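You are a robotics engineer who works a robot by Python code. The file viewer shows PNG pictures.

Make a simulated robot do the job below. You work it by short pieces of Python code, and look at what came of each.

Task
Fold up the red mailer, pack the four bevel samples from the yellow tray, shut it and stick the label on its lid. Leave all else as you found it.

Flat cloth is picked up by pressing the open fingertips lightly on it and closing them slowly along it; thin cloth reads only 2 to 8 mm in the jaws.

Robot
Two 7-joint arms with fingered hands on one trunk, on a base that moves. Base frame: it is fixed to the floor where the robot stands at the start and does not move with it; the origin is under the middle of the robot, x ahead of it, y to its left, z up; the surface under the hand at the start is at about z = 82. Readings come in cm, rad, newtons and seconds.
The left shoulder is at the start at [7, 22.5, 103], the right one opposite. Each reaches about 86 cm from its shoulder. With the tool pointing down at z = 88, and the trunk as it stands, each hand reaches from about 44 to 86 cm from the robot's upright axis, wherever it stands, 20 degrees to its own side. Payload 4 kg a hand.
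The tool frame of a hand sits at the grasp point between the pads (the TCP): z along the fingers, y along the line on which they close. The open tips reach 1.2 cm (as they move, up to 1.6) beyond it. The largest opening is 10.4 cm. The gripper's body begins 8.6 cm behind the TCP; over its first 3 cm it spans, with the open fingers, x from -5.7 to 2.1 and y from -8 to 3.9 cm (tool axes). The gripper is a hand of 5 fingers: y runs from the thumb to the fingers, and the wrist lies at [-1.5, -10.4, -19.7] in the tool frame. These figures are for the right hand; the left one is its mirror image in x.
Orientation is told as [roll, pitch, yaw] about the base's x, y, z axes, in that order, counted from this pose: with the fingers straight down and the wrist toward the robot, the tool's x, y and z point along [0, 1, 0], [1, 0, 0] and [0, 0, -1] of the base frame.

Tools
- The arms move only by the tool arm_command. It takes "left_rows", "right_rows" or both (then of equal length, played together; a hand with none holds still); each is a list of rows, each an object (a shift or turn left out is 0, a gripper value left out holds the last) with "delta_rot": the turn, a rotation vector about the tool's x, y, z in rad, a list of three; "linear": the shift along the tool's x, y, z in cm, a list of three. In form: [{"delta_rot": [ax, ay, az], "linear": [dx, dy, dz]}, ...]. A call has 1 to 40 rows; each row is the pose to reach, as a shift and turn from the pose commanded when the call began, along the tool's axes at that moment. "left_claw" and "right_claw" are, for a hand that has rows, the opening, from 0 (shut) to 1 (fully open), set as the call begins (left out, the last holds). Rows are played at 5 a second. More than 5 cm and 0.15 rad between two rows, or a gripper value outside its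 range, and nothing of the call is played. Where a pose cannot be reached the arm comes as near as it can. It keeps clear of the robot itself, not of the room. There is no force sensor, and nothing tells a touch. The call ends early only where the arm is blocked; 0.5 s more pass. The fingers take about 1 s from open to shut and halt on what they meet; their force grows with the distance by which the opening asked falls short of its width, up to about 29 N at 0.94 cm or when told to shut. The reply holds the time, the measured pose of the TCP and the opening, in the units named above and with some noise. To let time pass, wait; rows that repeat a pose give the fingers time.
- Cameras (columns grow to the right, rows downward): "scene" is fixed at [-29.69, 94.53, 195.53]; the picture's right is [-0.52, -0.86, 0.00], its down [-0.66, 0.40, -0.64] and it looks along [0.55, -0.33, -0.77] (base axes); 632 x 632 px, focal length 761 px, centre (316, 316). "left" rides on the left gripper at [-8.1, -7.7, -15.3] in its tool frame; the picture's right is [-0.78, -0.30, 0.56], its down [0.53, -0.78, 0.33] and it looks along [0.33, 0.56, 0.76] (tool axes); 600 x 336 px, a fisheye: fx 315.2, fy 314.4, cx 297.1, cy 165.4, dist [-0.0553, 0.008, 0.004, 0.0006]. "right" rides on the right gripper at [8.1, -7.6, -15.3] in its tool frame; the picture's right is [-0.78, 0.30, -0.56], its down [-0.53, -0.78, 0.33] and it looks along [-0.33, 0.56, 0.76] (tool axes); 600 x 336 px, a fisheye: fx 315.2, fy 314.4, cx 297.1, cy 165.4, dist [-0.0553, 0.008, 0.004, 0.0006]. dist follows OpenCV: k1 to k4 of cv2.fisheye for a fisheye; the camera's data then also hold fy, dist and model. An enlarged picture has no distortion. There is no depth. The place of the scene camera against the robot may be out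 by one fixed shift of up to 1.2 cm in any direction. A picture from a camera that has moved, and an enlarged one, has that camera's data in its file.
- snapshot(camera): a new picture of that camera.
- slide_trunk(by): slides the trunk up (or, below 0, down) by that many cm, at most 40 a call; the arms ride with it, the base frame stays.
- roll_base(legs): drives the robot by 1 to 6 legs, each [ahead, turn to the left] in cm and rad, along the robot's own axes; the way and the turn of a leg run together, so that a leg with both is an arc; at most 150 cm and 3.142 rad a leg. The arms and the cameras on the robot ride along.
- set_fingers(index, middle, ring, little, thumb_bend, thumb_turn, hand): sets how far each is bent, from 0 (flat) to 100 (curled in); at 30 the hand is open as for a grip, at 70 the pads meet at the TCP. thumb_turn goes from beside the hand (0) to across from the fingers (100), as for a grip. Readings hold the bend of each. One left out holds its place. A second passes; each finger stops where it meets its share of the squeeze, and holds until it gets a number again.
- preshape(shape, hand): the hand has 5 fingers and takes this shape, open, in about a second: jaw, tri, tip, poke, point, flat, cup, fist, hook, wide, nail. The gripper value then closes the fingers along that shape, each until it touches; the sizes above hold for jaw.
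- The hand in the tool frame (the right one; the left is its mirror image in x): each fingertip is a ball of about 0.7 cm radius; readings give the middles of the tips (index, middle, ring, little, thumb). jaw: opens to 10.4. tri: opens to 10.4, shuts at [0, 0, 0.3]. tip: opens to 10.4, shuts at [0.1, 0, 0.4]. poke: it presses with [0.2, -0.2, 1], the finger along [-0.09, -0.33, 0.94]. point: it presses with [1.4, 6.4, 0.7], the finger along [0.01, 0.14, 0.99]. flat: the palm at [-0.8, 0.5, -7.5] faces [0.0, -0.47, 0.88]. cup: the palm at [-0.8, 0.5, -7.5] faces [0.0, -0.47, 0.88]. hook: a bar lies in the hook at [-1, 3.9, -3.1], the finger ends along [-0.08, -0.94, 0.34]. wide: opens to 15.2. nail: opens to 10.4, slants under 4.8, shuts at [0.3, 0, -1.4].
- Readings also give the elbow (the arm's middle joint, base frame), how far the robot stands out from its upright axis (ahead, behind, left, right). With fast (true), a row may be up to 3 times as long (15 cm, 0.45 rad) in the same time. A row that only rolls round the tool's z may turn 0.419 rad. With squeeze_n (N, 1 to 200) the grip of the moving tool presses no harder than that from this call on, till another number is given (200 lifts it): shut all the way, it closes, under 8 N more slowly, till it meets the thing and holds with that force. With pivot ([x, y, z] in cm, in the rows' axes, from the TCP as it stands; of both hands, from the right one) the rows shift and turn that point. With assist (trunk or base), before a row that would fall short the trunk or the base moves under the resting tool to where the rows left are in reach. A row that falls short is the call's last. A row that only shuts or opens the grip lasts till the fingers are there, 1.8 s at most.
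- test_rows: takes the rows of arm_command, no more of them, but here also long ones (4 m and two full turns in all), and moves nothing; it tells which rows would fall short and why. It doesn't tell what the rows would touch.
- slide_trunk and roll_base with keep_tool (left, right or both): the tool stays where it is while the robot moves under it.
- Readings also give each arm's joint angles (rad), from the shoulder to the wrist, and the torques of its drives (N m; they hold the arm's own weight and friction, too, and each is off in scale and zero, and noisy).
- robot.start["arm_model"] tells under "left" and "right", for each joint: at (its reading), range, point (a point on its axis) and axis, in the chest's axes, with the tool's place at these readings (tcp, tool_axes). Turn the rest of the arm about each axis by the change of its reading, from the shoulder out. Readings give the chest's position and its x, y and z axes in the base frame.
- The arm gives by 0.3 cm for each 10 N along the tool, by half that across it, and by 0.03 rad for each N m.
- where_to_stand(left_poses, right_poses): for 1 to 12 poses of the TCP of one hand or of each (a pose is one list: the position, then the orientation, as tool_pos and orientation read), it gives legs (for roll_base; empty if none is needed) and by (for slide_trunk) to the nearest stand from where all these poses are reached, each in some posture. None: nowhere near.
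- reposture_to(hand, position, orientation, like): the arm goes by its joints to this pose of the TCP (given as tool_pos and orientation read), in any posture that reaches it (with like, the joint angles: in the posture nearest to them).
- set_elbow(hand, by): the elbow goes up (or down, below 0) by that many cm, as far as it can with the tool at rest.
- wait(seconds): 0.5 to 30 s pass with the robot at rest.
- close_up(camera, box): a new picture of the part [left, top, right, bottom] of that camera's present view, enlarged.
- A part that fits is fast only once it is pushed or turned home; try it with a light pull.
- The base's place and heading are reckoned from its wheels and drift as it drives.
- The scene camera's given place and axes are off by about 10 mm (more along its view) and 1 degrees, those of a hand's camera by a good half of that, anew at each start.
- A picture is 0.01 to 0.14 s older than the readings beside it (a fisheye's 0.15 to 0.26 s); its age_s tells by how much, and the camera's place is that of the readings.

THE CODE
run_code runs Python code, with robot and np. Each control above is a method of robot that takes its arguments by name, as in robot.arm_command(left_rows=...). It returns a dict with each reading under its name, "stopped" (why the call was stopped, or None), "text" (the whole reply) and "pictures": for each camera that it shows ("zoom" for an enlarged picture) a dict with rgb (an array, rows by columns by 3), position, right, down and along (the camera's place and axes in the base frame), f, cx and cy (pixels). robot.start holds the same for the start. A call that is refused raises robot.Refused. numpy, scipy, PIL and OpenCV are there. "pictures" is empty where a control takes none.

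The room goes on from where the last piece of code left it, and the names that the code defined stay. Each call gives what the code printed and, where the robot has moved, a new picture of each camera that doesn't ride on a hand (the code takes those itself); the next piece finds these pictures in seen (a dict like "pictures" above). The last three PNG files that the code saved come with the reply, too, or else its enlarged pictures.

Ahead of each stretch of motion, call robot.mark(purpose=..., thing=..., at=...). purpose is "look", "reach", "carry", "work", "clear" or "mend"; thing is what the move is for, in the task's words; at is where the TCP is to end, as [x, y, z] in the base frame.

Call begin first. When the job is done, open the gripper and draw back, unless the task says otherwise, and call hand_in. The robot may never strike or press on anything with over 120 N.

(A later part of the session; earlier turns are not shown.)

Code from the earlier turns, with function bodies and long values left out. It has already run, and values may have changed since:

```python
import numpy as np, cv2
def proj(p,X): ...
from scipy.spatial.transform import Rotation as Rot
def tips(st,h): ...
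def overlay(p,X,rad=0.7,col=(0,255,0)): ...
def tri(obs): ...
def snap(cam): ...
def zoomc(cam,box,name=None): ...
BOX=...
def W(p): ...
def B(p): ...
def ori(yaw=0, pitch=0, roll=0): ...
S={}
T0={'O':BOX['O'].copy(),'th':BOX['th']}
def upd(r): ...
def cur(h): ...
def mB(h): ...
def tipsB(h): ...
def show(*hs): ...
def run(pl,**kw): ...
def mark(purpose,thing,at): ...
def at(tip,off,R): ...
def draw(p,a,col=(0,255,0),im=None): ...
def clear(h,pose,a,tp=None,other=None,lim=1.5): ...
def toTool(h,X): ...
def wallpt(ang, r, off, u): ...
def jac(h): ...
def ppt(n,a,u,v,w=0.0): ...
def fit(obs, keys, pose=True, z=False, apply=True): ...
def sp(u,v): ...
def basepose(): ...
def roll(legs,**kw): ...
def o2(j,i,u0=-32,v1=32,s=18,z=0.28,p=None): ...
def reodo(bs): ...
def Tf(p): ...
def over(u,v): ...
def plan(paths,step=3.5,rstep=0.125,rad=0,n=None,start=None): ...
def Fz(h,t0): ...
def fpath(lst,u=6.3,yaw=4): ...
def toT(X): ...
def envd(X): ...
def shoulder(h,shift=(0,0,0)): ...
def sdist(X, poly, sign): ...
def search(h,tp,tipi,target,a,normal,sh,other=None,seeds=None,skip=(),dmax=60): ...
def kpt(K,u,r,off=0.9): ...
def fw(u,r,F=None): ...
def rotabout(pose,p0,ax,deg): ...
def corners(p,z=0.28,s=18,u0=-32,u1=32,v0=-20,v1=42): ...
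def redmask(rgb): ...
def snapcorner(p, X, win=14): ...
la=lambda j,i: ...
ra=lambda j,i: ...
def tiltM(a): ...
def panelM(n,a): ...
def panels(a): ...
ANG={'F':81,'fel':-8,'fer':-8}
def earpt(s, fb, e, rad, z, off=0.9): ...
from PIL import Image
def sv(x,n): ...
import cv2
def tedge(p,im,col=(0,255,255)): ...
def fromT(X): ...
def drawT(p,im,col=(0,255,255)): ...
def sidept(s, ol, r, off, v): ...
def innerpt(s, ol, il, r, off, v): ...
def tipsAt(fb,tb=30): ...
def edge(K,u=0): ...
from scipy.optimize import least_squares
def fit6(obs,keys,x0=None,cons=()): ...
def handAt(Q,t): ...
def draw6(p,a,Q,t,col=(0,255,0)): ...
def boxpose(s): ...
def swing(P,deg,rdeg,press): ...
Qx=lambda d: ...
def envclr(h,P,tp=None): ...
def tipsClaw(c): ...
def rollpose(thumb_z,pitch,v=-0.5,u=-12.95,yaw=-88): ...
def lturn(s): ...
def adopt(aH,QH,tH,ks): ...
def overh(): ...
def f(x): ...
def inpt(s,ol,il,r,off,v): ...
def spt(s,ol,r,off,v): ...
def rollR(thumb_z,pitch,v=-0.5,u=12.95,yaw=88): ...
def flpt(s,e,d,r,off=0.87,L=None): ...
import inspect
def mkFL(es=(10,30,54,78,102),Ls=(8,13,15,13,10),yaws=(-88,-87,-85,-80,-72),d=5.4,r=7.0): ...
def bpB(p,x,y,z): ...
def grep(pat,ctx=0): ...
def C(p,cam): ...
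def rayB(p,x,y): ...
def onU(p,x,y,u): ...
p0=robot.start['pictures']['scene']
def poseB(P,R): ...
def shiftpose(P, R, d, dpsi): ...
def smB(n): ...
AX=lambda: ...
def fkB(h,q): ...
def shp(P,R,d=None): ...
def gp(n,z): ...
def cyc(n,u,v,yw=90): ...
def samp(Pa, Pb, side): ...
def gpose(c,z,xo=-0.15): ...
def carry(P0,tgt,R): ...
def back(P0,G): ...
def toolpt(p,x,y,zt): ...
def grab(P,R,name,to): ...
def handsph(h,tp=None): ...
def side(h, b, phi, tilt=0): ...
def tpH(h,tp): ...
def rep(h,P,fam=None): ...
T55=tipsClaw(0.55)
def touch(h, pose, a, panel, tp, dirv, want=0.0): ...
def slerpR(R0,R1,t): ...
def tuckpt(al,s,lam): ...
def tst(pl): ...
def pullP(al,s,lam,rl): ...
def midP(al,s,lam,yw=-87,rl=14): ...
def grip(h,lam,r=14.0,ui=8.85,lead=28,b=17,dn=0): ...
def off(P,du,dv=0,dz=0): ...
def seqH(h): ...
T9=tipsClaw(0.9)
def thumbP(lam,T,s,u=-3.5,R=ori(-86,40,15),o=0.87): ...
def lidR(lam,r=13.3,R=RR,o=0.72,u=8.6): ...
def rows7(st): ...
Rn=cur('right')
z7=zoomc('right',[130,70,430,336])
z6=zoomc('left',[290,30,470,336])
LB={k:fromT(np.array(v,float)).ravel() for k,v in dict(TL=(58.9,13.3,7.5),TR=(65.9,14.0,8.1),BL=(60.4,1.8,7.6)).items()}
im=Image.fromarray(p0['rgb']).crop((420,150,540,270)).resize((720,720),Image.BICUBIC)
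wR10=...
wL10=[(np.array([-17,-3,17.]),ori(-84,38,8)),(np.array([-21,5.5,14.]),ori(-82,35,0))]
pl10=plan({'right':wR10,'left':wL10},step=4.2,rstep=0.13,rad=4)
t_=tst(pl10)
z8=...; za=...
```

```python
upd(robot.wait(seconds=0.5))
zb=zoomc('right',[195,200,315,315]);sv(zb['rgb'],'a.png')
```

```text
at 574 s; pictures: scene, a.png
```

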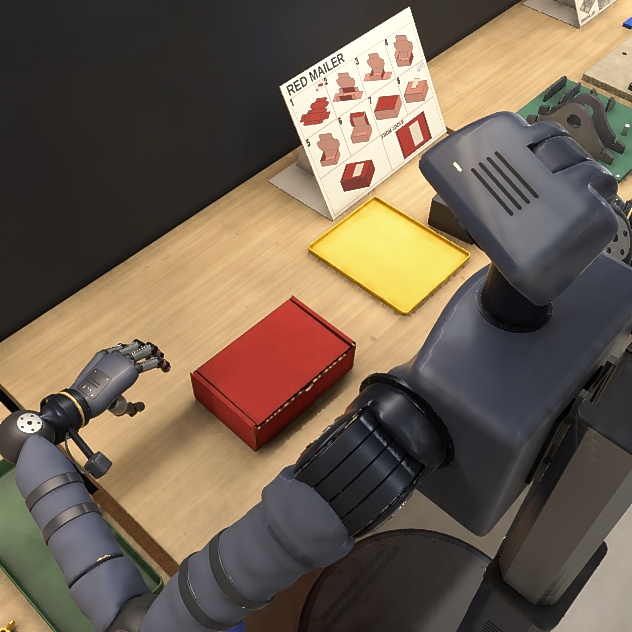

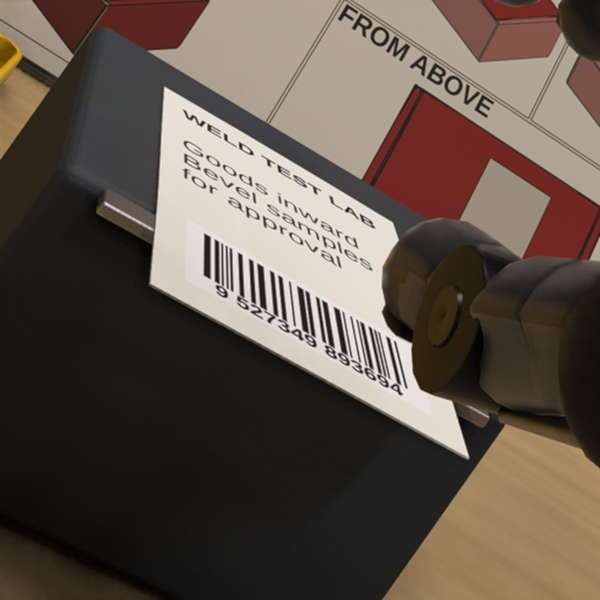

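```python
c0=C(p0,'scene')
sc={'FL':(168,286),'FR':(274,169),'NR':(570,300),'NL':(472,427)};sc={k:(420+x/6-0.5,150+y/6-0.5) for k,(x,y) in sc.items()}
hc={'FL':(164,87),'NL':(150,284),'NR':(469,458),'FR':(392,226)}
for k in sc: print(k,B(tri([(c0,*sc[k]),(zb,*hc[k])])).round(2))
for z in(7.3,7.6,7.9):
    a_={k:bpB(c0,*sc[k],z)[:2].round(2).tolist() for k in sc};b_={k:bpB(zb,*hc[k],z)[:2].round(2).tolist() for k in hc};print(z,a_,'\n   ',b_)
print('bar',[bpB(zb,x,y,7.5).round(2).tolist() for x,y in[(105,191),(98,207),(489,417)]])
print('foot',[bpB(za,x,y,0).round(2).tolist() for x,y in[(272,390),(478,488)]])
print(B(np.array(zb['position'])))
```

```text
FL [53.76  3.96  7.59]
FR [61.35  5.08  7.52]
NR [62.93 -6.39  7.68]
NL [55.41 -7.62  7.67]
7.3 {'FL': [54.29, 4.23], 'FR': [61.9, 5.32], 'NR': [63.55, -6.15], 'NL': [55.87, -7.41]} 
    {'FL': [53.66, 4.47], 'NL': [55.44, -6.87], 'NR': [63.08, -5.74], 'FR': [61.25, 5.26]}
7.6 {'FL': [53.98, 4.06], 'FR': [61.58, 5.14], 'NR': [63.22, -6.3], 'NL': [55.57, -7.55]} 
    {'FL': [53.65, 3.45], 'NL': [55.38, -7.58], 'NR': [62.8, -6.48], 'FR': [61.03, 4.22]}
7.9 {'FL': [53.68, 3.89], 'FR': [61.25, 4.96], 'NR': [62.89, -6.44], 'NL': [55.26, -7.69]} 
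    {'FL': [53.63, 2.43], 'NL': [55.31, -8.29], 'NR': [62.53, -7.22], 'FR': [60.81, 3.18]}
bar [[53.76, -4.64, 7.5], [53.81, -5.55, 7.5], [63.64, -3.72, 7.5]]
foot [[53.85, -3.96, 0.0], [65.41, -2.24, 0.0]]
[ 53.071 -33.141  18.371]
at 574 s; pictures: none, as the robot has not moved
```

```python
NE=np.array([59.15,-7.0,7.62]);ax_=np.array([-np.sin(np.radians(8)),np.cos(np.radians(8)),0])
RP=ori(8,74,0);T32=tipsClaw(0.32);T00=np.array([[0.6,0.7,0.4],[-1.1,0.7,0.4],[-2.7,0.8,0],[-4.2,1,-1.2],[0,-0.8,0.3]])
PP=NE+ax_*1.25-RP@np.array([-0.25,-0.05,0.35])
print(PP,(PP+T00@RP.T).round(2),(PP+T32@RP.T).round(2))
ER=np.array([-0.3,-0.1,0.2])
wP=[(PP-ax_*6+[0,0,2.0]-ER,ori(9,68,0)),(PP-ax_*3.5-ER,RP),(PP-ER,RP)]
plP=plan({'right':wP},step=2.2,rstep=0.1,rad=1.5)
plP['right'].insert(-1,(PP-ax_*0.35-ER,RP))
for P in plP['right']: print(P[0].round(1),clear('right',P,ANG,tp=T32,lim=3))
print(tst(plP))
```

```text
[58.773 -6.116  7.765] [[58.1  -5.63  8.33]
 [59.78 -5.39  8.33]
 [61.42 -5.52  8.53]
 [63.05 -6.4   9.06]
 [58.76 -6.05  6.91]] [[58.03 -5.14  9.84]
 [59.71 -4.89  9.89]
 [61.33 -4.99 10.04]
 [63.03 -5.86 10.59]
 [58.81 -6.39  5.41]]
[ 58.2 -14.2  14.4] []
[ 58.7 -13.6  13. ] []
[ 59.3 -12.8  11.3] []
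[ 59.8 -11.7   9.5] []
[ 59.7 -10.2   8.2] []
[59.4 -8.3  7.6] [('table', 'wrist', 2.2)]
[59.2 -6.7  7.6] [('table', 'wrist', 1.8)]
[59.1 -6.4  7.6] [('table', 'wrist', 1.6)]
[59.1 -6.   7.6] [('table', 'wrist', 1.4)]
every row is in reach
at 574 s; pictures: scene
```

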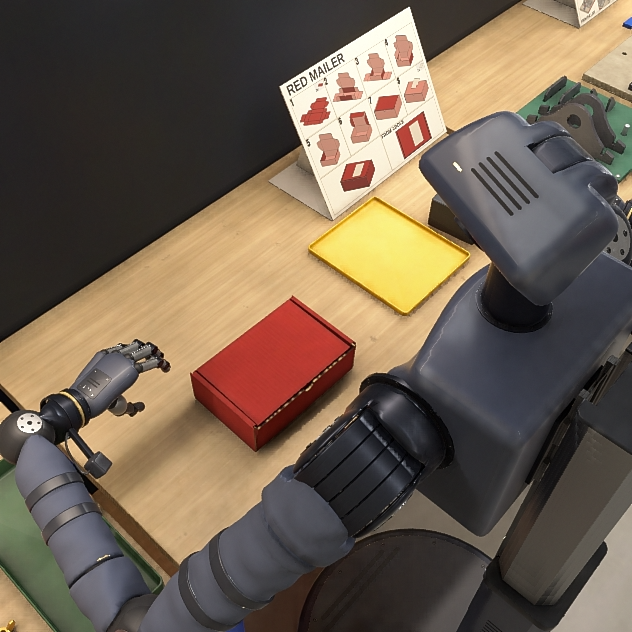

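```python
r=run(plP);show('right')
za=zoomc('right',[170,110,390,300]);sv(za['rgb'],'a.png')
LBP=np.array([[55.4,-7.6,7.62],[62.9,-6.4,7.62],[61.35,5.1,7.6],[53.8,4.0,7.6]])
im=overlay(za,tips(S,'right'));cv2.polylines(im,[proj(za,W(LBP)).astype(np.int32)],True,(0,255,255),1);sv(im,'b.png')
```

```text
right TCP [58.86 -6.33  7.46] ypr [ 8.  73.9 -0.2] err [-0.22 -0.32 -0.1 ] [-0.1 -0.2  0. ] open 3.27 bend [57.0, 57.0, 57.0, 57.0, 57.0, 100.0]
   q [-0.309, 0.419, 0.902, 1.068, -0.553, 1.332, 1.108] tau [-0.86, 10.76, 3.27, 4.95, 0.9, 0.44, -0.01] elbow [ 38. -42.  14.]
   tips [[58.08, -5.41, 9.68], [59.79, -5.16, 9.64], [61.47, -5.15, 9.8], [63.05, -6.18, 10.28], [58.89, -6.78, 5.07]]
at 577 s; pictures: scene, a.png, b.png
```

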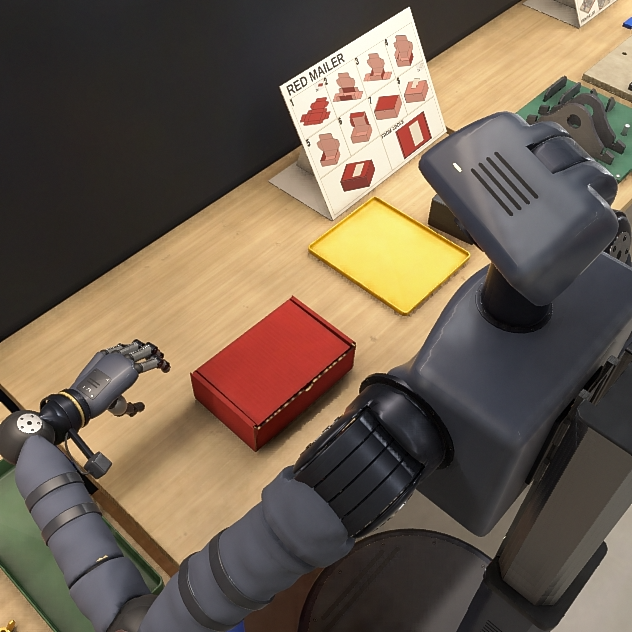

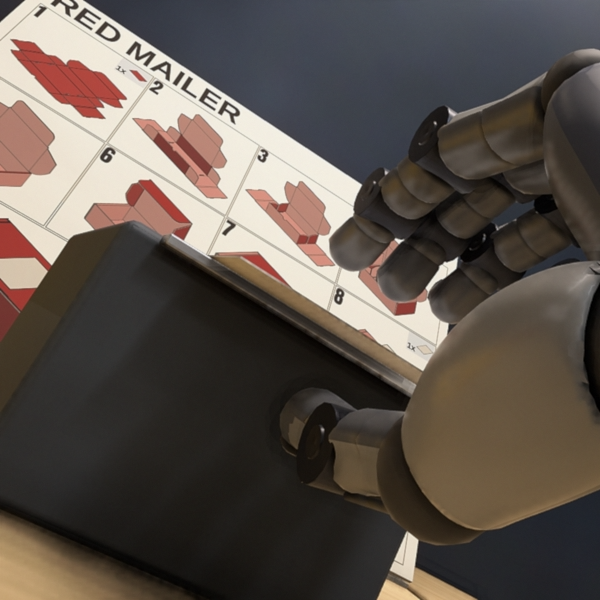

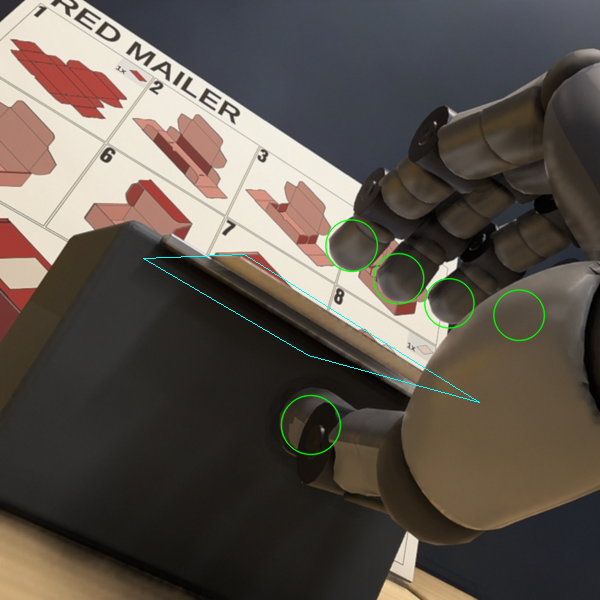

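```python
PP2=cur('right')[0]+ax_*0.55+[-0.05,0,0.25]
r=run({'right':[(PP2,RP)]})
r=run({'right':[(PP2,RP)]*3},right_claw=0.0,squeeze_n=12);show('right')
upd(robot.wait(seconds=0.5));show('right')
za=zoomc('right',[170,110,390,300])
im=overlay(za,tips(S,'right'));cv2.polylines(im,[proj(za,W(LBP)).astype(np.int32)],True,(0,255,255),1);sv(im,'b.png');sv(za['rgb'],'a.png')
```

```text
right TCP [58.82 -5.77  7.81] ypr [ 8.1 73.9 -0.3] err [-0.13 -0.3  -0.  ] [-0.  -0.3  0.1] open 0.01 bend [70.0, 71.0, 71.0, 72.0, 70.0, 100.0]
   q [-0.305, 0.417, 0.897, 1.089, -0.555, 1.312, 1.114] tau [-0.51, 10.3, 3.31, 4.37, 0.63, 0.46, -0.03] elbow [ 38. -42.  14.]
   tips [[58.16, -5.35, 8.0], [59.84, -5.25, 8.15], [61.48, -5.23, 8.06], [63.12, -6.3, 8.25], [58.86, -5.72, 6.95]]
right TCP [58.82 -5.77  7.8 ] ypr [ 8.1 73.9 -0.3] err [-0.13 -0.3  -0.01] [-0.  -0.3  0.1] open 0.01 bend [70.0, 71.0, 71.0, 72.0, 70.0, 100.0]
   q [-0.307, 0.417, 0.897, 1.089, -0.555, 1.312, 1.114] tau [-0.13, 10.02, 2.68, 4.64, 0.59, 0.46, 0.02] elbow [ 38. -42.  14.]
   tips [[58.16, -5.35, 7.99], [59.86, -5.18, 7.97], [61.46, -5.29, 7.99], [63.12, -6.3, 8.24], [58.86, -5.72, 6.94]]
at 580 s; pictures: scene, b.png, a.png
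```

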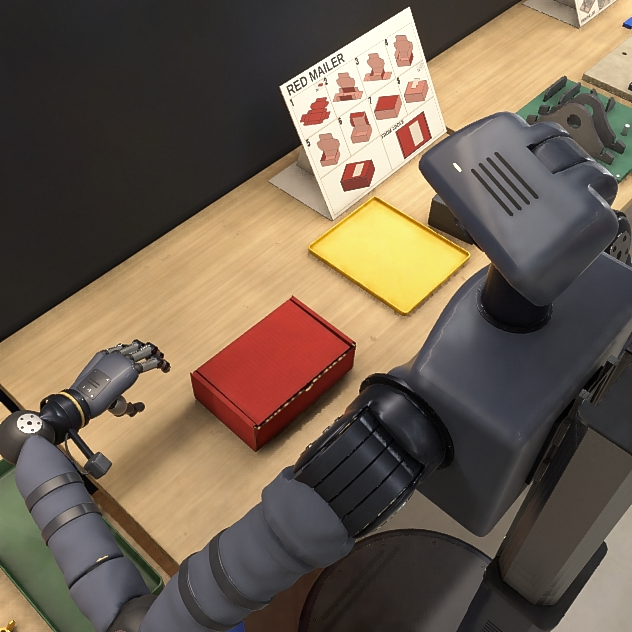

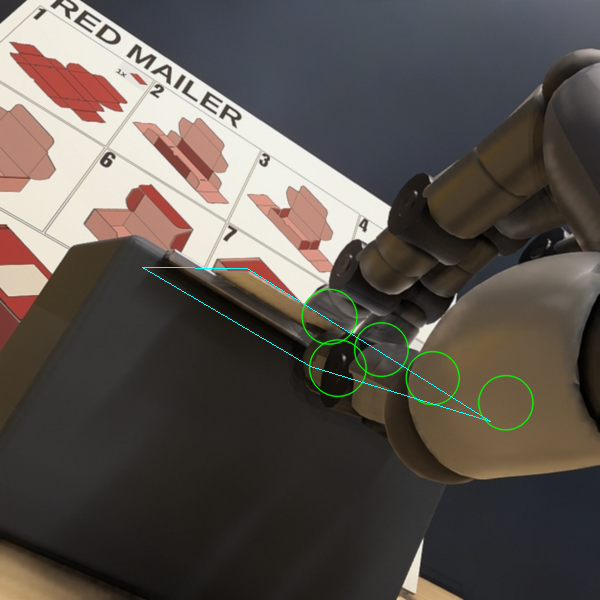

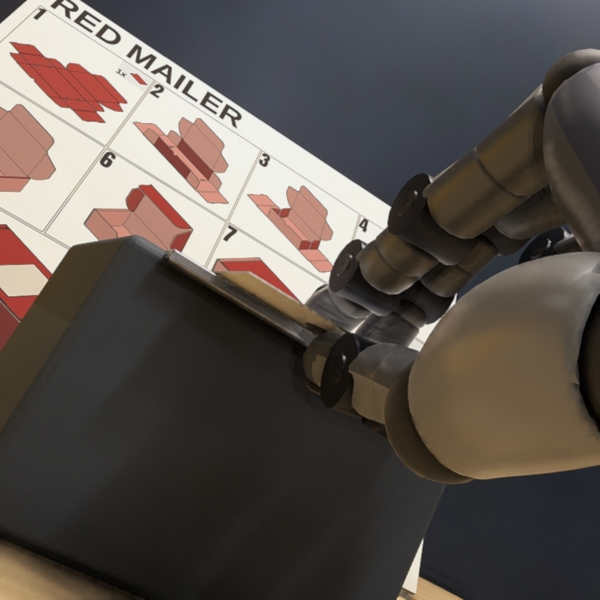

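```python
mark('carry','label onto the lid of the red mailer',np.array([0,-4.3,10.7]))
r=run({'right':[(PP2-ax_*0.3+[0,0,0.4],RP),(PP2-ax_*0.8+[0,0,1.0],RP),(PP2-ax_*1.5+[0,0,1.9],RP),(PP2-ax_*2.3+[0,0,3.0],RP),(PP2-ax_*2.7+[0,0,3.6],RP)]});show('right')
za=zoomc('right',[150,110,390,320]);sv(za['rgb'],'a.png')
```

```text
right TCP [59.23 -8.37 11.47] ypr [ 8.  73.9 -0.1] err [-0.09 -0.23  0.06] [-0.1 -0.2  0. ] open 0.01 bend [70.0, 71.0, 72.0, 72.0, 70.0, 100.0]
   q [-0.414, 0.403, 0.953, 1.243, -0.52, 1.262, 1.196] tau [-1.66, 9.86, 4.43, 4.78, 0.98, 0.42, 0.09] elbow [ 38. -45.  15.]
   tips [[58.58, -7.94, 11.66], [60.27, -7.74, 11.67], [61.93, -8.17, 11.31], [63.54, -8.9, 11.9], [59.24, -8.21, 10.73]]
at 581 s; pictures: scene, a.png
```

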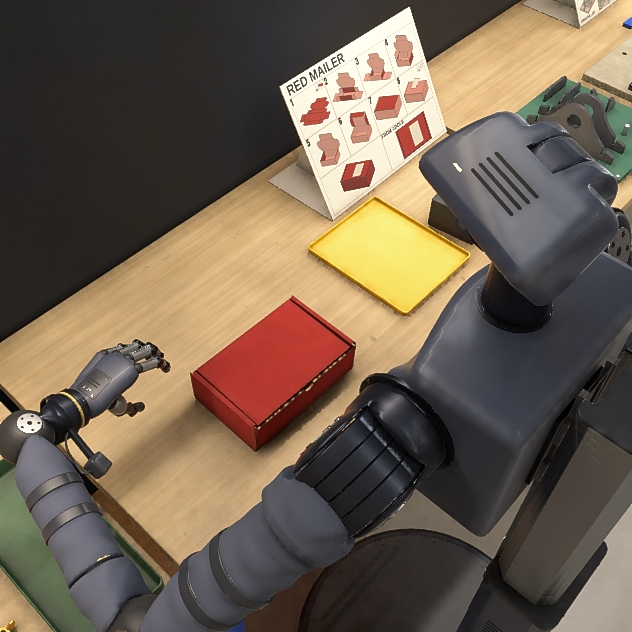

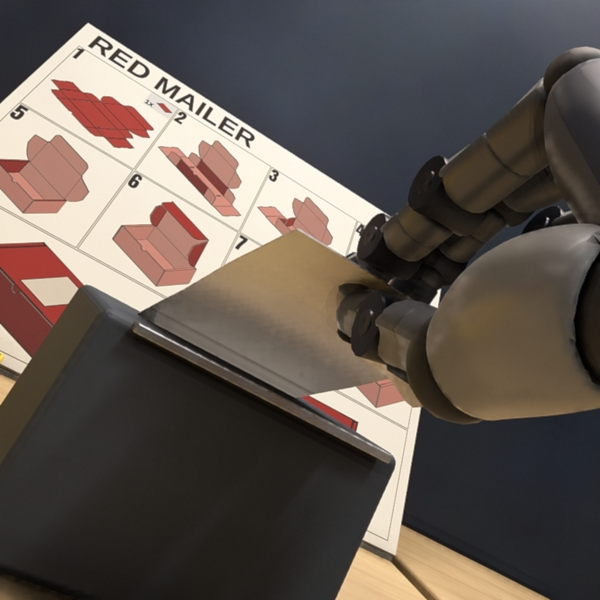

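```python
Pc=cur('right')[0]
r=run({'right':[(Pc+[0,-0.3,1.2],RP),(Pc+[-0.3,-0.8,3.0],ori(8,75,0)),(Pc+[-1.5,-1.2,4.6],ori(8,76,0)),(Pc+[-3,-1.3,5.4],ori(8,77,0)),(Pc+[-3.6,-1.3,5.6],ori(8,77,0))]});show('right')
za=zoomc('right',[150,130,390,336]);sv(za['rgb'],'a.png')
zl=zoomc('left',[260,60,460,220]);sv(zl['rgb'],'b.png')
```

```text
right TCP [55.58 -9.69 17.06] ypr [ 7.8 76.8 -0.2] err [-0.15 -0.24  0.05] [-0.2 -0.2 -0.2] open 0.01 bend [70.0, 71.0, 72.0, 72.0, 70.0, 100.0]
   q [-0.506, 0.286, 1.012, 1.548, -0.503, 1.148, 1.286] tau [-2.54, 8.65, 3.7, 4.79, 1.01, 0.25, -0.04] elbow [ 34. -48.  15.]
   tips [[54.92, -9.27, 17.28], [56.56, -9.12, 17.35], [58.21, -9.44, 16.99], [59.88, -10.25, 17.43], [55.58, -9.49, 16.33]]
at 583 s; pictures: scene, a.png, b.png
```

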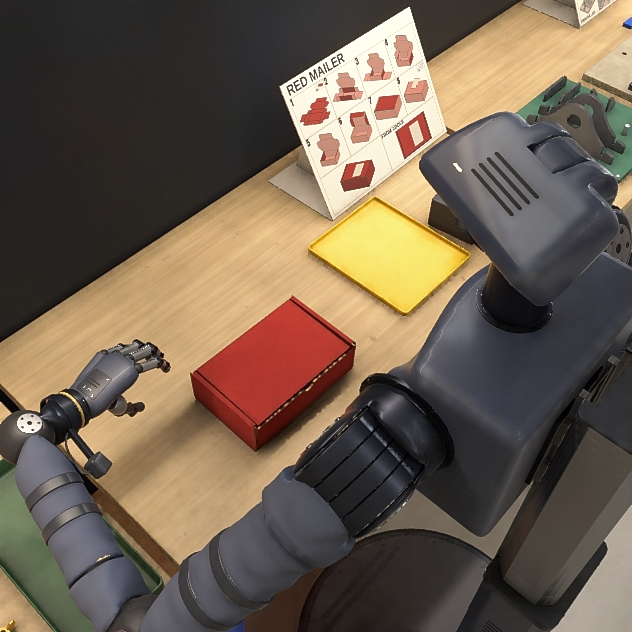

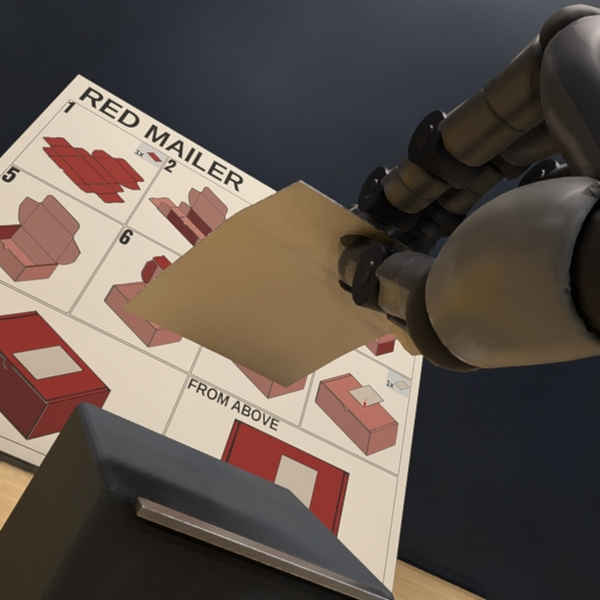

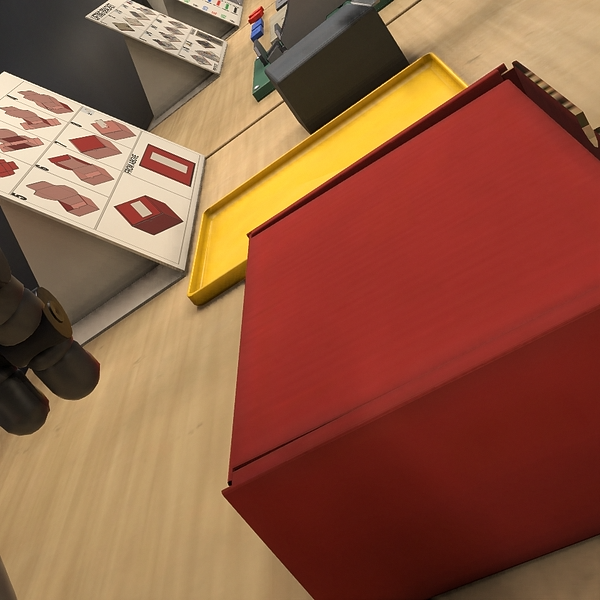

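```python
LM_=np.array([[-3.8,0,0],[3.8,0,0],[3.8,11.65,0],[-3.8,11.65,0]])  # NL NR FR FL, label frame: u right, v along, w up
def labfit(obs,x0=None,prior=True):
    Pm,Rm=mB('right')
    def pose(x): return Pm+x[:3],Rot.from_rotvec(x[3:]).as_matrix()
    def f(x):
        P,R=pose(x);r=[]
        for p,i,px,py in obs:
            X=W(P+R@LM_[i]);r.append((proj(p,X)[0]-[px,py])*((X-p['position'])@p['along'])/p['f'])
        if prior:
            tp=tipsB('right');mid=(tp[4]+(tp[0]+tp[1])/2)/2;r.append([(mid-P)@R[:,2]*0.7])
        return np.concatenate(r)
    s=least_squares(f,np.array([0.3,-1,0.3,-0.4,0,0.1]) if x0 is None else x0);P,R=pose(s.x)
    print('res',s.fun.round(2));return (P-Pm)@Rm,Rm.T@R
LP,LR=labfit([(za,0,301,180),(za,3,124,305),(za,2,287,386),(za,1,423,353)])
Pm,Rm=mB('right')
print(LP.round(2),LR.round(2));print((Pm+(LP+LM_@LR.T)@Rm.T).round(2))
print('tilt/roll/yaw',Rot.from_matrix(Rm@LR).as_euler('xyz',degrees=True).round(1))
print('tips in label frame',((np.array(S['right_fingertips'])-LP)@LR).round(2))
```

```text
res [-0.74  0.47  0.42 -0.44 -0.66  0.37  0.97 -0.38 -0.03]
[-0.55 -0.3   1.11] [[-0.99  0.02 -0.15]
 [-0.15 -0.16  0.97]
 [-0.    0.99  0.16]]
[[52.25 -8.98 17.06]
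 [59.73 -8.23 15.96]
 [58.01  2.38 11.48]
 [50.53  1.64 12.58]]
tilt/roll/yaw [-22.9   8.3   5.7]
tips in label frame [[-1.23 -0.74  0.34]
 [ 0.39 -0.87  0.62]
 [ 2.03 -1.27  0.31]
 [ 3.54 -2.43  0.55]
 [-0.46 -0.67 -0.56]]
at 583 s; pictures: none, as the robot has not moved
```

```python
zb=zoomc('right',[205,175,345,285]);sv(zb['rgb'],'a.png')
LP,LR=labfit([(za,0,301,180),(za,3,124,305),(za,2,287,386)])
print(LP.round(2));print((Pm+(LP+LM_@LR.T)@Rm.T).round(2))
print('tilt/roll/yaw',Rot.from_matrix(Rm@LR).as_euler('xyz',degrees=True).round(1))
print('tips in label frame',((np.array(S['right_fingertips'])-LP)@LR).round(2))
def labdraw(p,P=None,col=(0,255,255),im=None):
    Pm,Rm=mB('right') if P is None else P
    im=p['rgb'].copy() if im is None else im
    X=Pm+(LP+LM_@LR.T)@Rm.T;X=np.concatenate([np.linspace(X[i],X[(i+1)%4],8) for i in range(4)])
    cv2.polylines(im,[proj(p,W(X)).astype(np.int32)],True,col,1);return im
sv(labdraw(zb),'b.png')
```

```text
res [-0.   -0.02  0.04  0.03 -0.04 -0.02  0.03]
[-0.37  0.1  -0.86]
[[ 52.32 -11.14  17.37]
 [ 59.79  -9.75  17.34]
 [ 57.86   0.5   12.14]
 [ 50.39  -0.9   12.16]]
tilt/roll/yaw [-26.5   0.2  10.6]
tips in label frame [[-0.9   1.26  0.54]
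 [ 0.74  1.08  0.54]
 [ 2.3   0.69 -0.05]
 [ 3.8  -0.5  -0.15]
 [-0.29  1.38 -0.46]]
at 583 s; pictures: a.png, b.png
```

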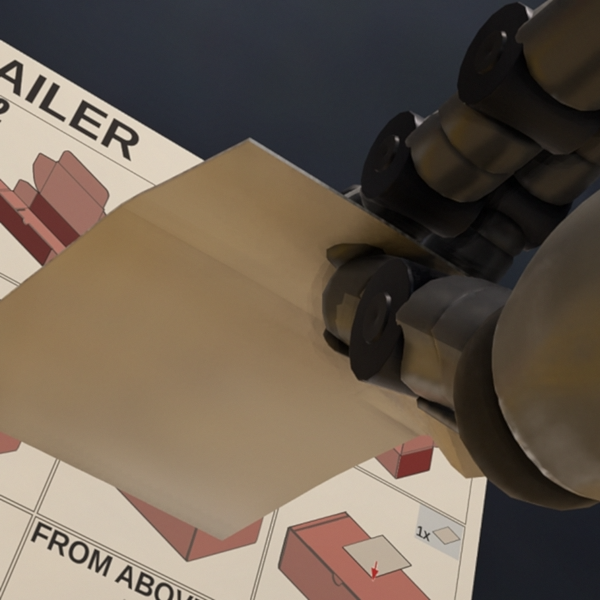

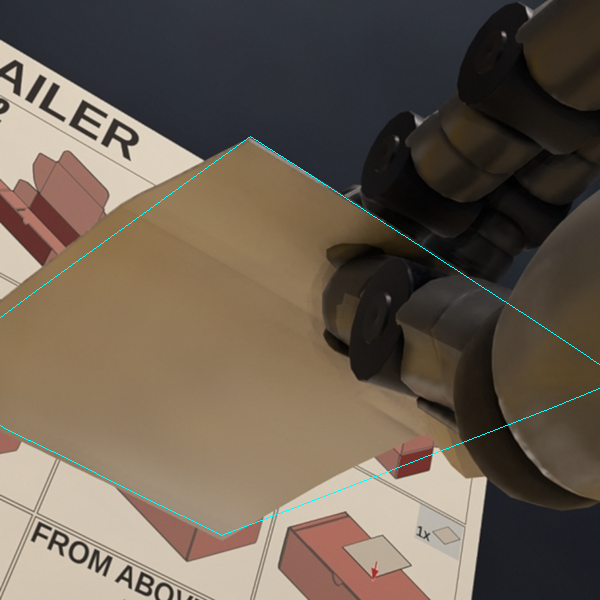

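```python
z8=zoomc('scene',[175,270,385,460])
lidpx={'BL':(68,335),'BR':(345,118),'FR':(526,265),'FL':(249,497)}
for zf in(7.9,7.6,7.3):
    print(zf,{k:bpB(z8,*v,7.9 if k[0]=='B' else zf)[:2].round(2).tolist() for k,v in lidpx.items()})
print('L cam',B(tri([(z8,526,265),(zl,508,80)])).round(2),B(tri([(z8,68,335),(zl,233,469)])).round(2))
FT=LP+LR@np.array([0,11.65,0])
def place(far,pitch,yaw=-2.5,roll=0):
    R=ori(yaw,pitch,roll);return at(np.array(far,float),FT,R)
for pit in(78,80,82):
    P=place([0,6.3,7.95],pit);print(pit,P[0].round(1),clear('right',P,ANG,tp=T00,lim=2.5))
HV=place([0,6.2,9.6],79)
wC=[(np.array([40,-9,17.5]),ori(8,77,0)),(np.array([12,-5.5,16.5]),ori(2,78,0)),(HV[0]+[1,0,0.6],HV[1]),HV]
plC=plan({'right':wC},step=3.8,rad=4)
print(len(plC['right']),tst(plC))
print(tst({'right':plC['right']+[place([0,6.3,7.0],80)]}))
```

```text
7.9 {'BL': [-11.13, 7.34], 'BR': [11.12, 7.57], 'FR': [10.5, -7.77], 'FL': [-11.32, -7.55]}
7.6 {'BL': [-11.13, 7.34], 'BR': [11.12, 7.57], 'FR': [10.68, -7.63], 'FL': [-11.21, -7.41]}
7.3 {'BL': [-11.13, 7.34], 'BR': [11.12, 7.57], 'FR': [10.86, -7.49], 'FL': [-11.09, -7.27]}
L cam [10.86 -7.45  7.36] [-11.1    7.4    7.83]
78 [-0.3 -3.4 12.7] [('F', 'thumb', 2.1)]
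80 [-0.3 -3.6 12.3] [('F', 'thumb', 1.6), ('L', 'thumb', 2.3), ('T', 'thumb', 2.3), ('table', 'wrist', 2.4)]
82 [-0.3 -3.7 12. ] [('F', 'thumb', 1.1), ('L', 'thumb', 1.8), ('T', 'thumb', 1.8), ('table', 'wrist', 1.4)]
17 every row is in reach
every row is in reach
at 583 s; pictures: scene, 931_zoom.png
```

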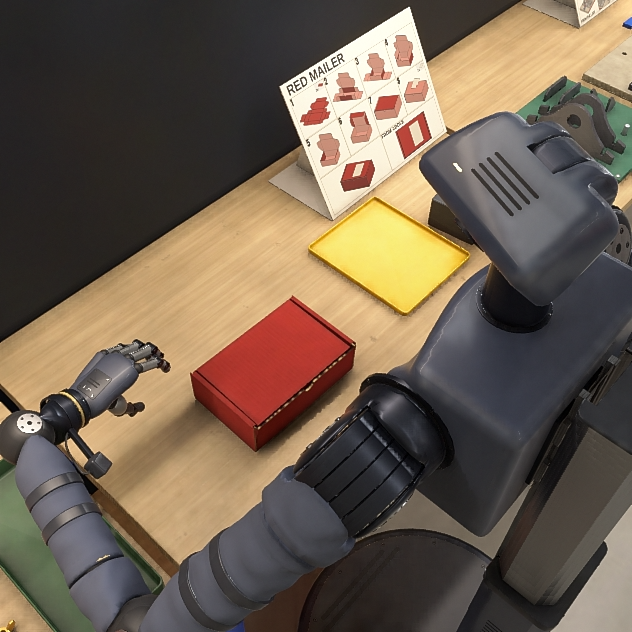

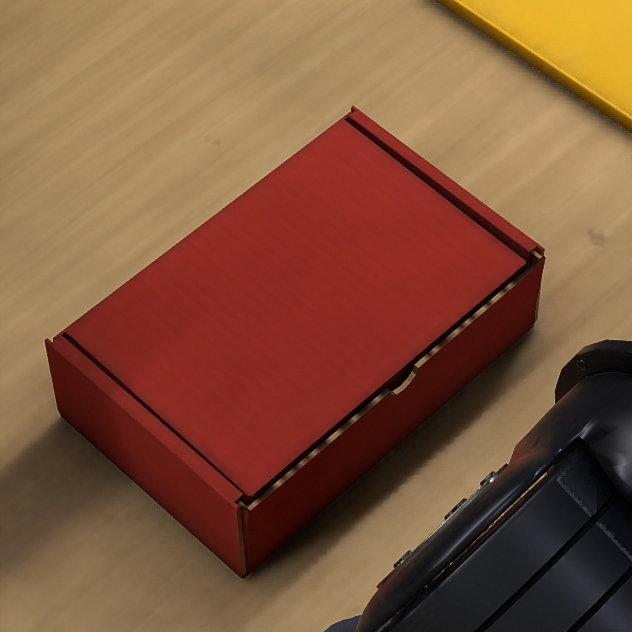

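```python
HV=place([0,5.85,9.5],79)
wC=[(np.array([40,-9,17.5]),ori(8,77,0)),(np.array([12,-5.5,16.5]),ori(2,78,0)),(HV[0]+[1,0,0.6],HV[1]),HV]
plC=plan({'right':wC},step=3.8,rad=4);plC['right']+=[HV]
r=run(plC);show('right')
z8=zoomc('scene',[205,290,365,450]);zl=zoomc('left',[280,40,460,200]);za=zoomc('right',[150,130,390,336])
sv(labdraw(z8),'a.png');sv(labdraw(zl),'b.png');sv(labdraw(za),'c.png')
```

```text
right TCP [-0.41 -3.94 13.71] ypr [-2.6 78.8 -0. ] err [-0.15 -0.02 -0.32] [-0.2 -0.  -0.1] open 0.01 bend [70.0, 71.0, 72.0, 72.0, 70.0, 100.0]
   q [-0.496, -0.077, -0.679, 1.789, 0.485, 0.908, -0.972] tau [-1.72, -4.91, -2.95, 6.5, -0.61, 0.53, 0.02] elbow [ 20. -49.  13.]
   tips [[-0.98, -3.42, 13.95], [0.57, -3.55, 13.94], [2.26, -4.19, 13.77], [3.72, -5.29, 14.03], [-0.37, -3.72, 12.98]]
at 588 s; pictures: scene, a.png, b.png, c.png
```

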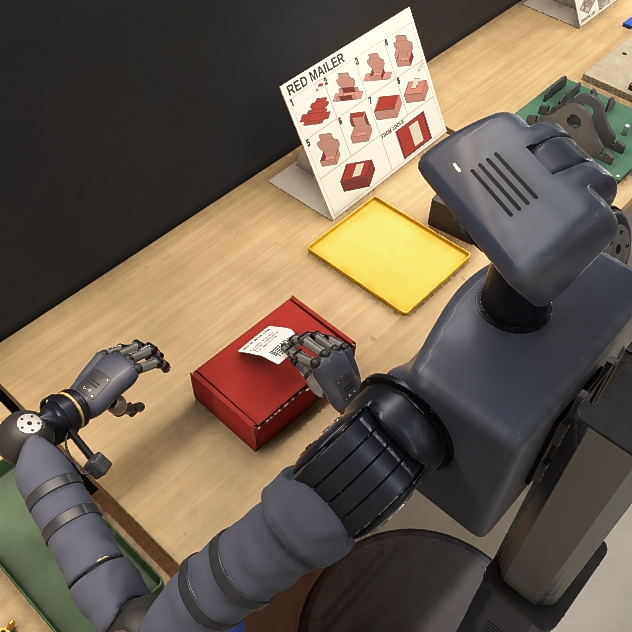

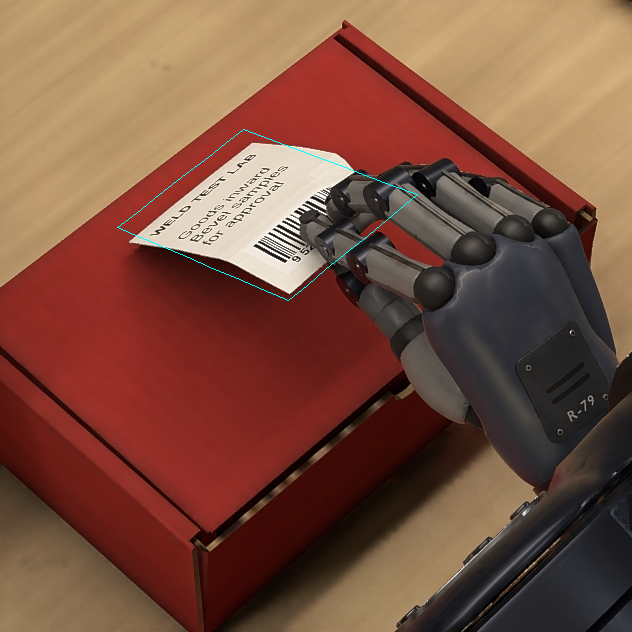

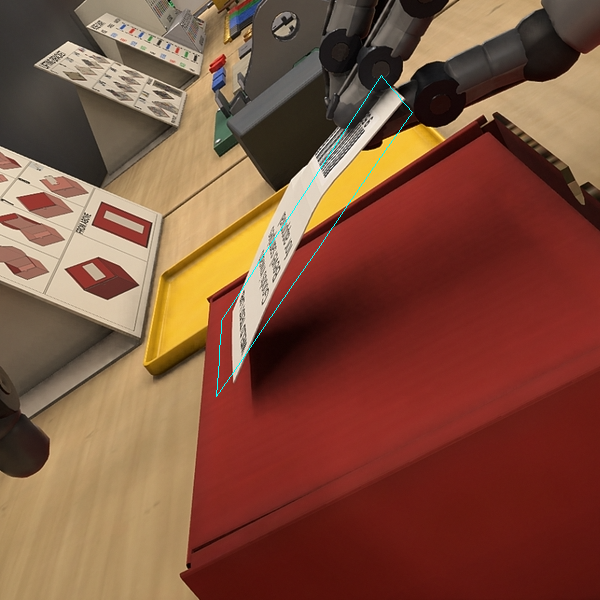

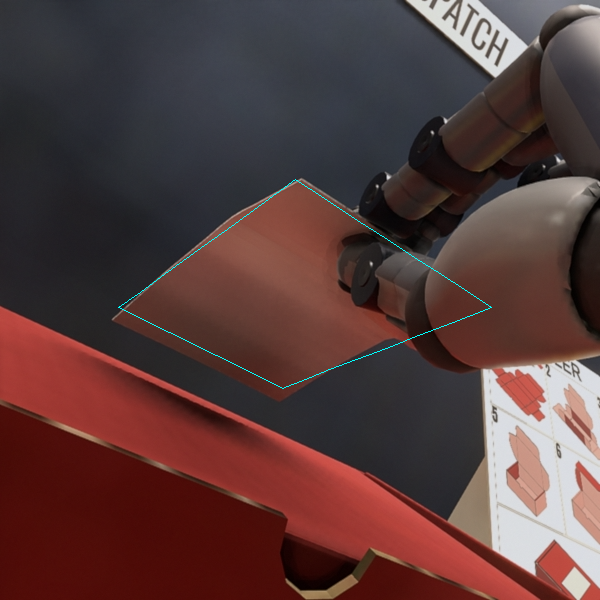

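```python
cr={'FL':[(z8,130,243),(zl,234,382),(za,112,319)],'FR':[(z8,253,143),(zl,232,305),(za,281,401)],'NL':[(z8,289,293),(zl,402,98),(za,301,179)]}
for k,o_ in cr.items(): print(k,'all',B(tri(o_)).round(2),'S+L',B(tri(o_[:2])).round(2),'S+R',B(tri([o_[0],o_[2]])).round(2))
for k in('FL','FR'):
    print(k,[bpB(*cr[k][0],z)[:2].round(2).tolist() for z in(8.5,8.8,9.1)])
print('NL',[bpB(*cr['NL'][0],z)[:2].round(2).tolist() for z in(13.7,14,14.3)])
```

```text
FL all [-4.03  4.92  9.01] S+L [-4.23  4.76  9.39] S+R [-4.03  5.04  8.77]
FR all [3.56 5.06 9.07] S+L [3.21 4.84 9.59] S+R [3.63 5.26 8.7 ]
NL all [-3.69 -4.71 14.3 ] S+L [-3.83 -4.79 14.52] S+R [-3.67 -4.62 14.14]
FL [[-3.83, 5.2], [-3.97, 5.02], [-4.11, 4.84]]
FR [[3.78, 5.37], [3.62, 5.19], [3.46, 5.01]]
NL [[-3.44, -4.39], [-3.59, -4.55], [-3.74, -4.71]]
at 588 s; pictures: none, as the robot has not moved
```

```python
Pm,Rm=mB('right');Pc,Rc=cur('right')
FTm=(np.array([-0.2,5.1,8.85])-Pm)@Rm;E_=Pm-Pc
def place2(far,pitch):
    P=at(np.array(far,float),FTm,ori(-4.0,pitch,0));return (P[0]-E_,P[1])
rowsR=[place2([-0.1,5.5,8.6],79),place2([-0.05,5.65,8.1],79.3),place2([-0.05,5.65,7.7],79.6),place2([-0.05,5.55,7.2],80),place2([-0.05,5.45,6.8],80)]
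rowsR+=[rowsR[-1]]
for P in rowsR[-1:]: print((P[0]+E_).round(2),clear('right',(P[0]+E_,P[1]),ANG,tp=T00,lim=2.5))
T4=tipsClaw(0.4)
pL=plan({'left':[(np.array([-12,4.6,12.5]),ori(-90,0,0))]},n=6,rstep=0.14)['left']
rowsR=rowsR+[rowsR[-1]]*(len(pL)-len(rowsR))
pl={'left':pL,'right':rowsR};t_=tst(pl);print(t_,[clear('left',P,ANG,tp=T4,lim=1.5) for P in pL])
if t_.startswith('every'):
    r=run(pl,left_claw=0.4);show()
    z8=zoomc('scene',[205,290,365,450]);za=zoomc('right',[130,130,390,336]);pl_=snap('left')
    sv(z8['rgb'],'a.png');sv(za['rgb'],'b.png');sv(pl_['rgb'],'c.png')
```

```text
[-0.49 -3.68 11.48] [('F', 'thumb', 0.7), ('L', 'thumb', 1.5), ('T', 'thumb', 1.5), ('table', 'wrist', 1.7)]
every row is in reach [[], [], [], [], [], [], []]
left TCP [-11.83   4.99  12.68] ypr [-89.8  -0.1   0.2] err [0.17 0.39 0.18] [0.2 0.1 0.2] open 4.16 bend [54.0, 54.0, 54.0, 54.0, 54.0, 100.0]
   q [0.749, 0.648, -0.757, 1.78, 1.438, -1.429, -0.784] tau [13.87, 2.23, 5.93, 3.49, 0.52, 0.41, 0.11] elbow [-41. -16.  24.]
   tips [[-9.04, 4.41, 12.23], [-9.0, 6.1, 12.27], [-9.07, 7.68, 12.71], [-8.81, 9.22, 13.85], [-14.63, 5.08, 12.38]]
right TCP [-0.38 -3.8  11.8 ] ypr [-4.  79.6 -0. ] err [-0.04 -0.13  0.  ] [-0.4  0.  -0. ] open 0.01 bend [70.0, 71.0, 72.0, 72.0, 70.0, 100.0]
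   q [-0.407, -0.026, -0.749, 1.689, 0.599, 1.037, -1.037] tau [-0.42, -4.66, -2.54, 5.97, -0.71, 0.37, 0.01] elbow [ 21. -46.  12.]
   tips [[-0.93, -3.27, 12.04], [0.61, -3.43, 12.03], [2.28, -4.11, 11.86], [3.72, -5.25, 12.11], [-0.33, -3.57, 11.08]]
at 589 s; pictures: scene, a.png, b.png, c.png
```

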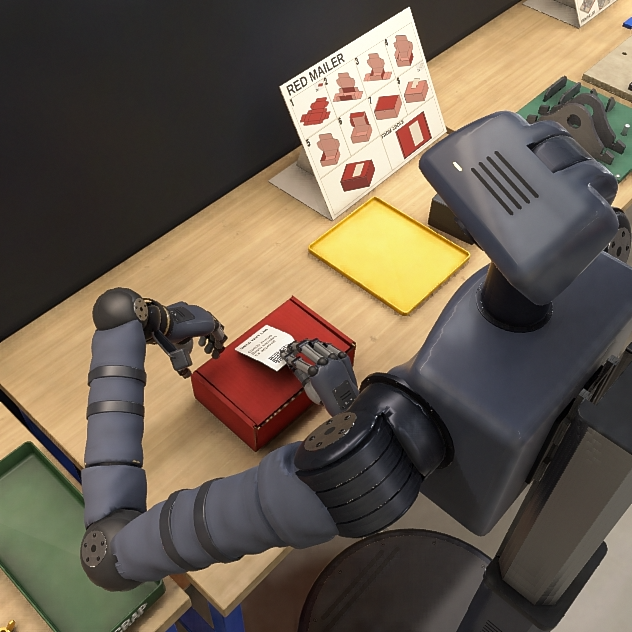

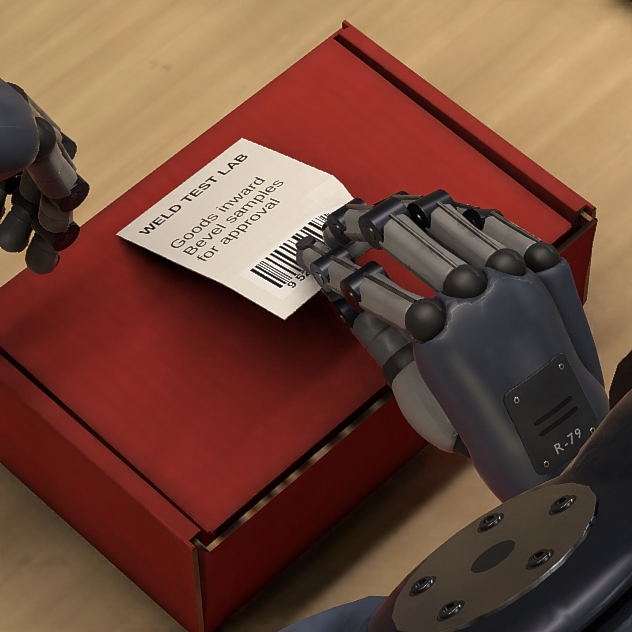

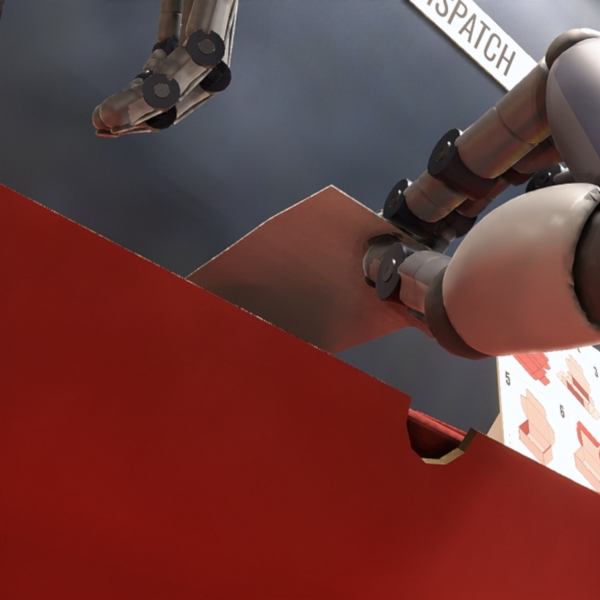

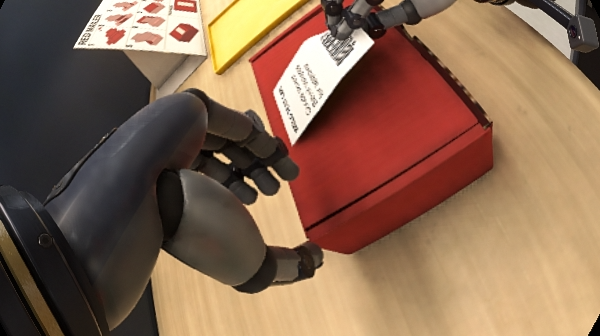

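```python
print([bpB(z8,x,y,7.82)[:2].round(2).tolist() for x,y in[(117,235),(243,138)]],'NL',[bpB(z8,285,320,z)[:2].round(2).tolist() for z in(12,12.3)])
print('lid BR',bpB(z8,334,39,7.85).round(2))
zl=zoomc('left',[235,10,395,170]);sv(zl['rgb'],'a.png')
```

```text
[[-3.61, 6.33], [4.03, 6.3]] NL [[-3.68, -4.35], [-3.82, -4.5]]
lid BR [11.03  7.5   7.85]
at 589 s; pictures: a.png
```

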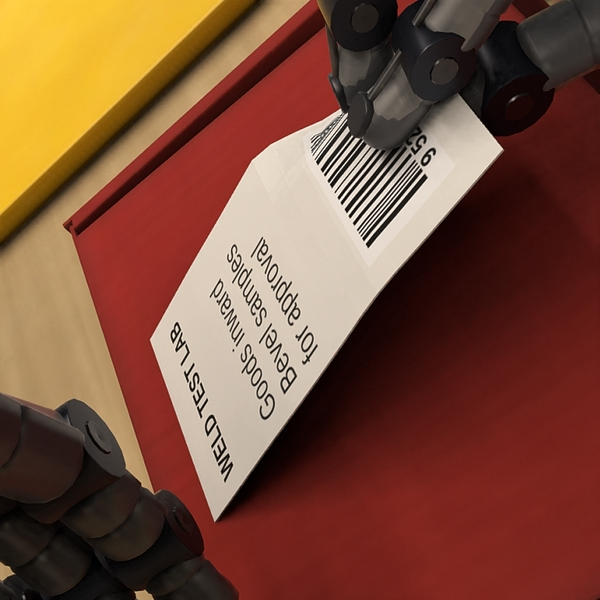

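```python
Rn=cur('right');R1=off(Rn,-0.25,-0.4,0)
ELx=np.array([0.15,0.35,0.18]);RLp=ori(-90,0.5,0)
LPn=np.array([-0.05,4.2,8.4])-ELx
pL=[(np.array([-9.5,4.3,12.3]),RLp),(np.array([-6,4.1,12.]),RLp),(np.array([-2.5,3.95,11.5]),RLp),(LPn+[-0.3,0,2.3],RLp),(LPn+[0,0,1.3],RLp),(LPn+[0,0,0.55],RLp),(LPn,RLp)]
pR=[off(Rn,-0.12,-0.2,0)]+[R1]*6
print([clear('left',P,ANG,tp=T4,other=(R1,T00),lim=-1) for P in pL[-2:]])
pl={'left':pL,'right':pR};t_=tst(pl);print(t_)
if t_.startswith('every'):
    mark('work','label (press its far end onto the lid)',LPn)
    r=run(pl);show()
    z8=zoomc('scene',[205,290,365,450]);zl=zoomc('left',[220,90,420,300])
    sv(z8['rgb'],'a.png');sv(zl['rgb'],'b.png')
```

```text
[[], []]
every row is in reach
left TCP [0.   4.23 8.8 ] ypr [-89.7   0.1   0.5] err [0.2  0.38 0.58] [0.5 0.4 0.3] open 4.27 bend [54.0, 54.0, 54.0, 54.0, 53.0, 100.0]
   q [0.754, 0.387, -0.918, 1.702, 1.211, -1.328, -0.637] tau [10.24, 0.28, 2.34, 2.33, -0.32, 0.05, -0.05] elbow [-34. -14.  21.]
   tips [[2.79, 3.65, 8.36], [2.82, 5.34, 8.4], [2.76, 6.92, 8.85], [3.01, 8.45, 10.0], [-2.83, 4.09, 8.48]]
right TCP [-0.72 -4.07 11.63] ypr [-4.  79.5 -0.1] err [-0.12 -0.   -0.17] [-0.5 -0.1 -0. ] open 0.01 bend [70.0, 71.0, 72.0, 72.0, 70.0, 100.0]
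   q [-0.412, -0.03, -0.754, 1.679, 0.593, 1.045, -1.037] tau [0.01, -5.16, -2.92, 6.74, -1.14, 1.07, 0.04] elbow [ 21. -46.  12.]
   tips [[-1.19, -3.57, 11.72], [0.31, -3.7, 11.82], [1.95, -4.38, 11.7], [3.38, -5.52, 11.94], [-0.79, -3.87, 10.8]]
at 591 s; pictures: scene, a.png, b.png
```

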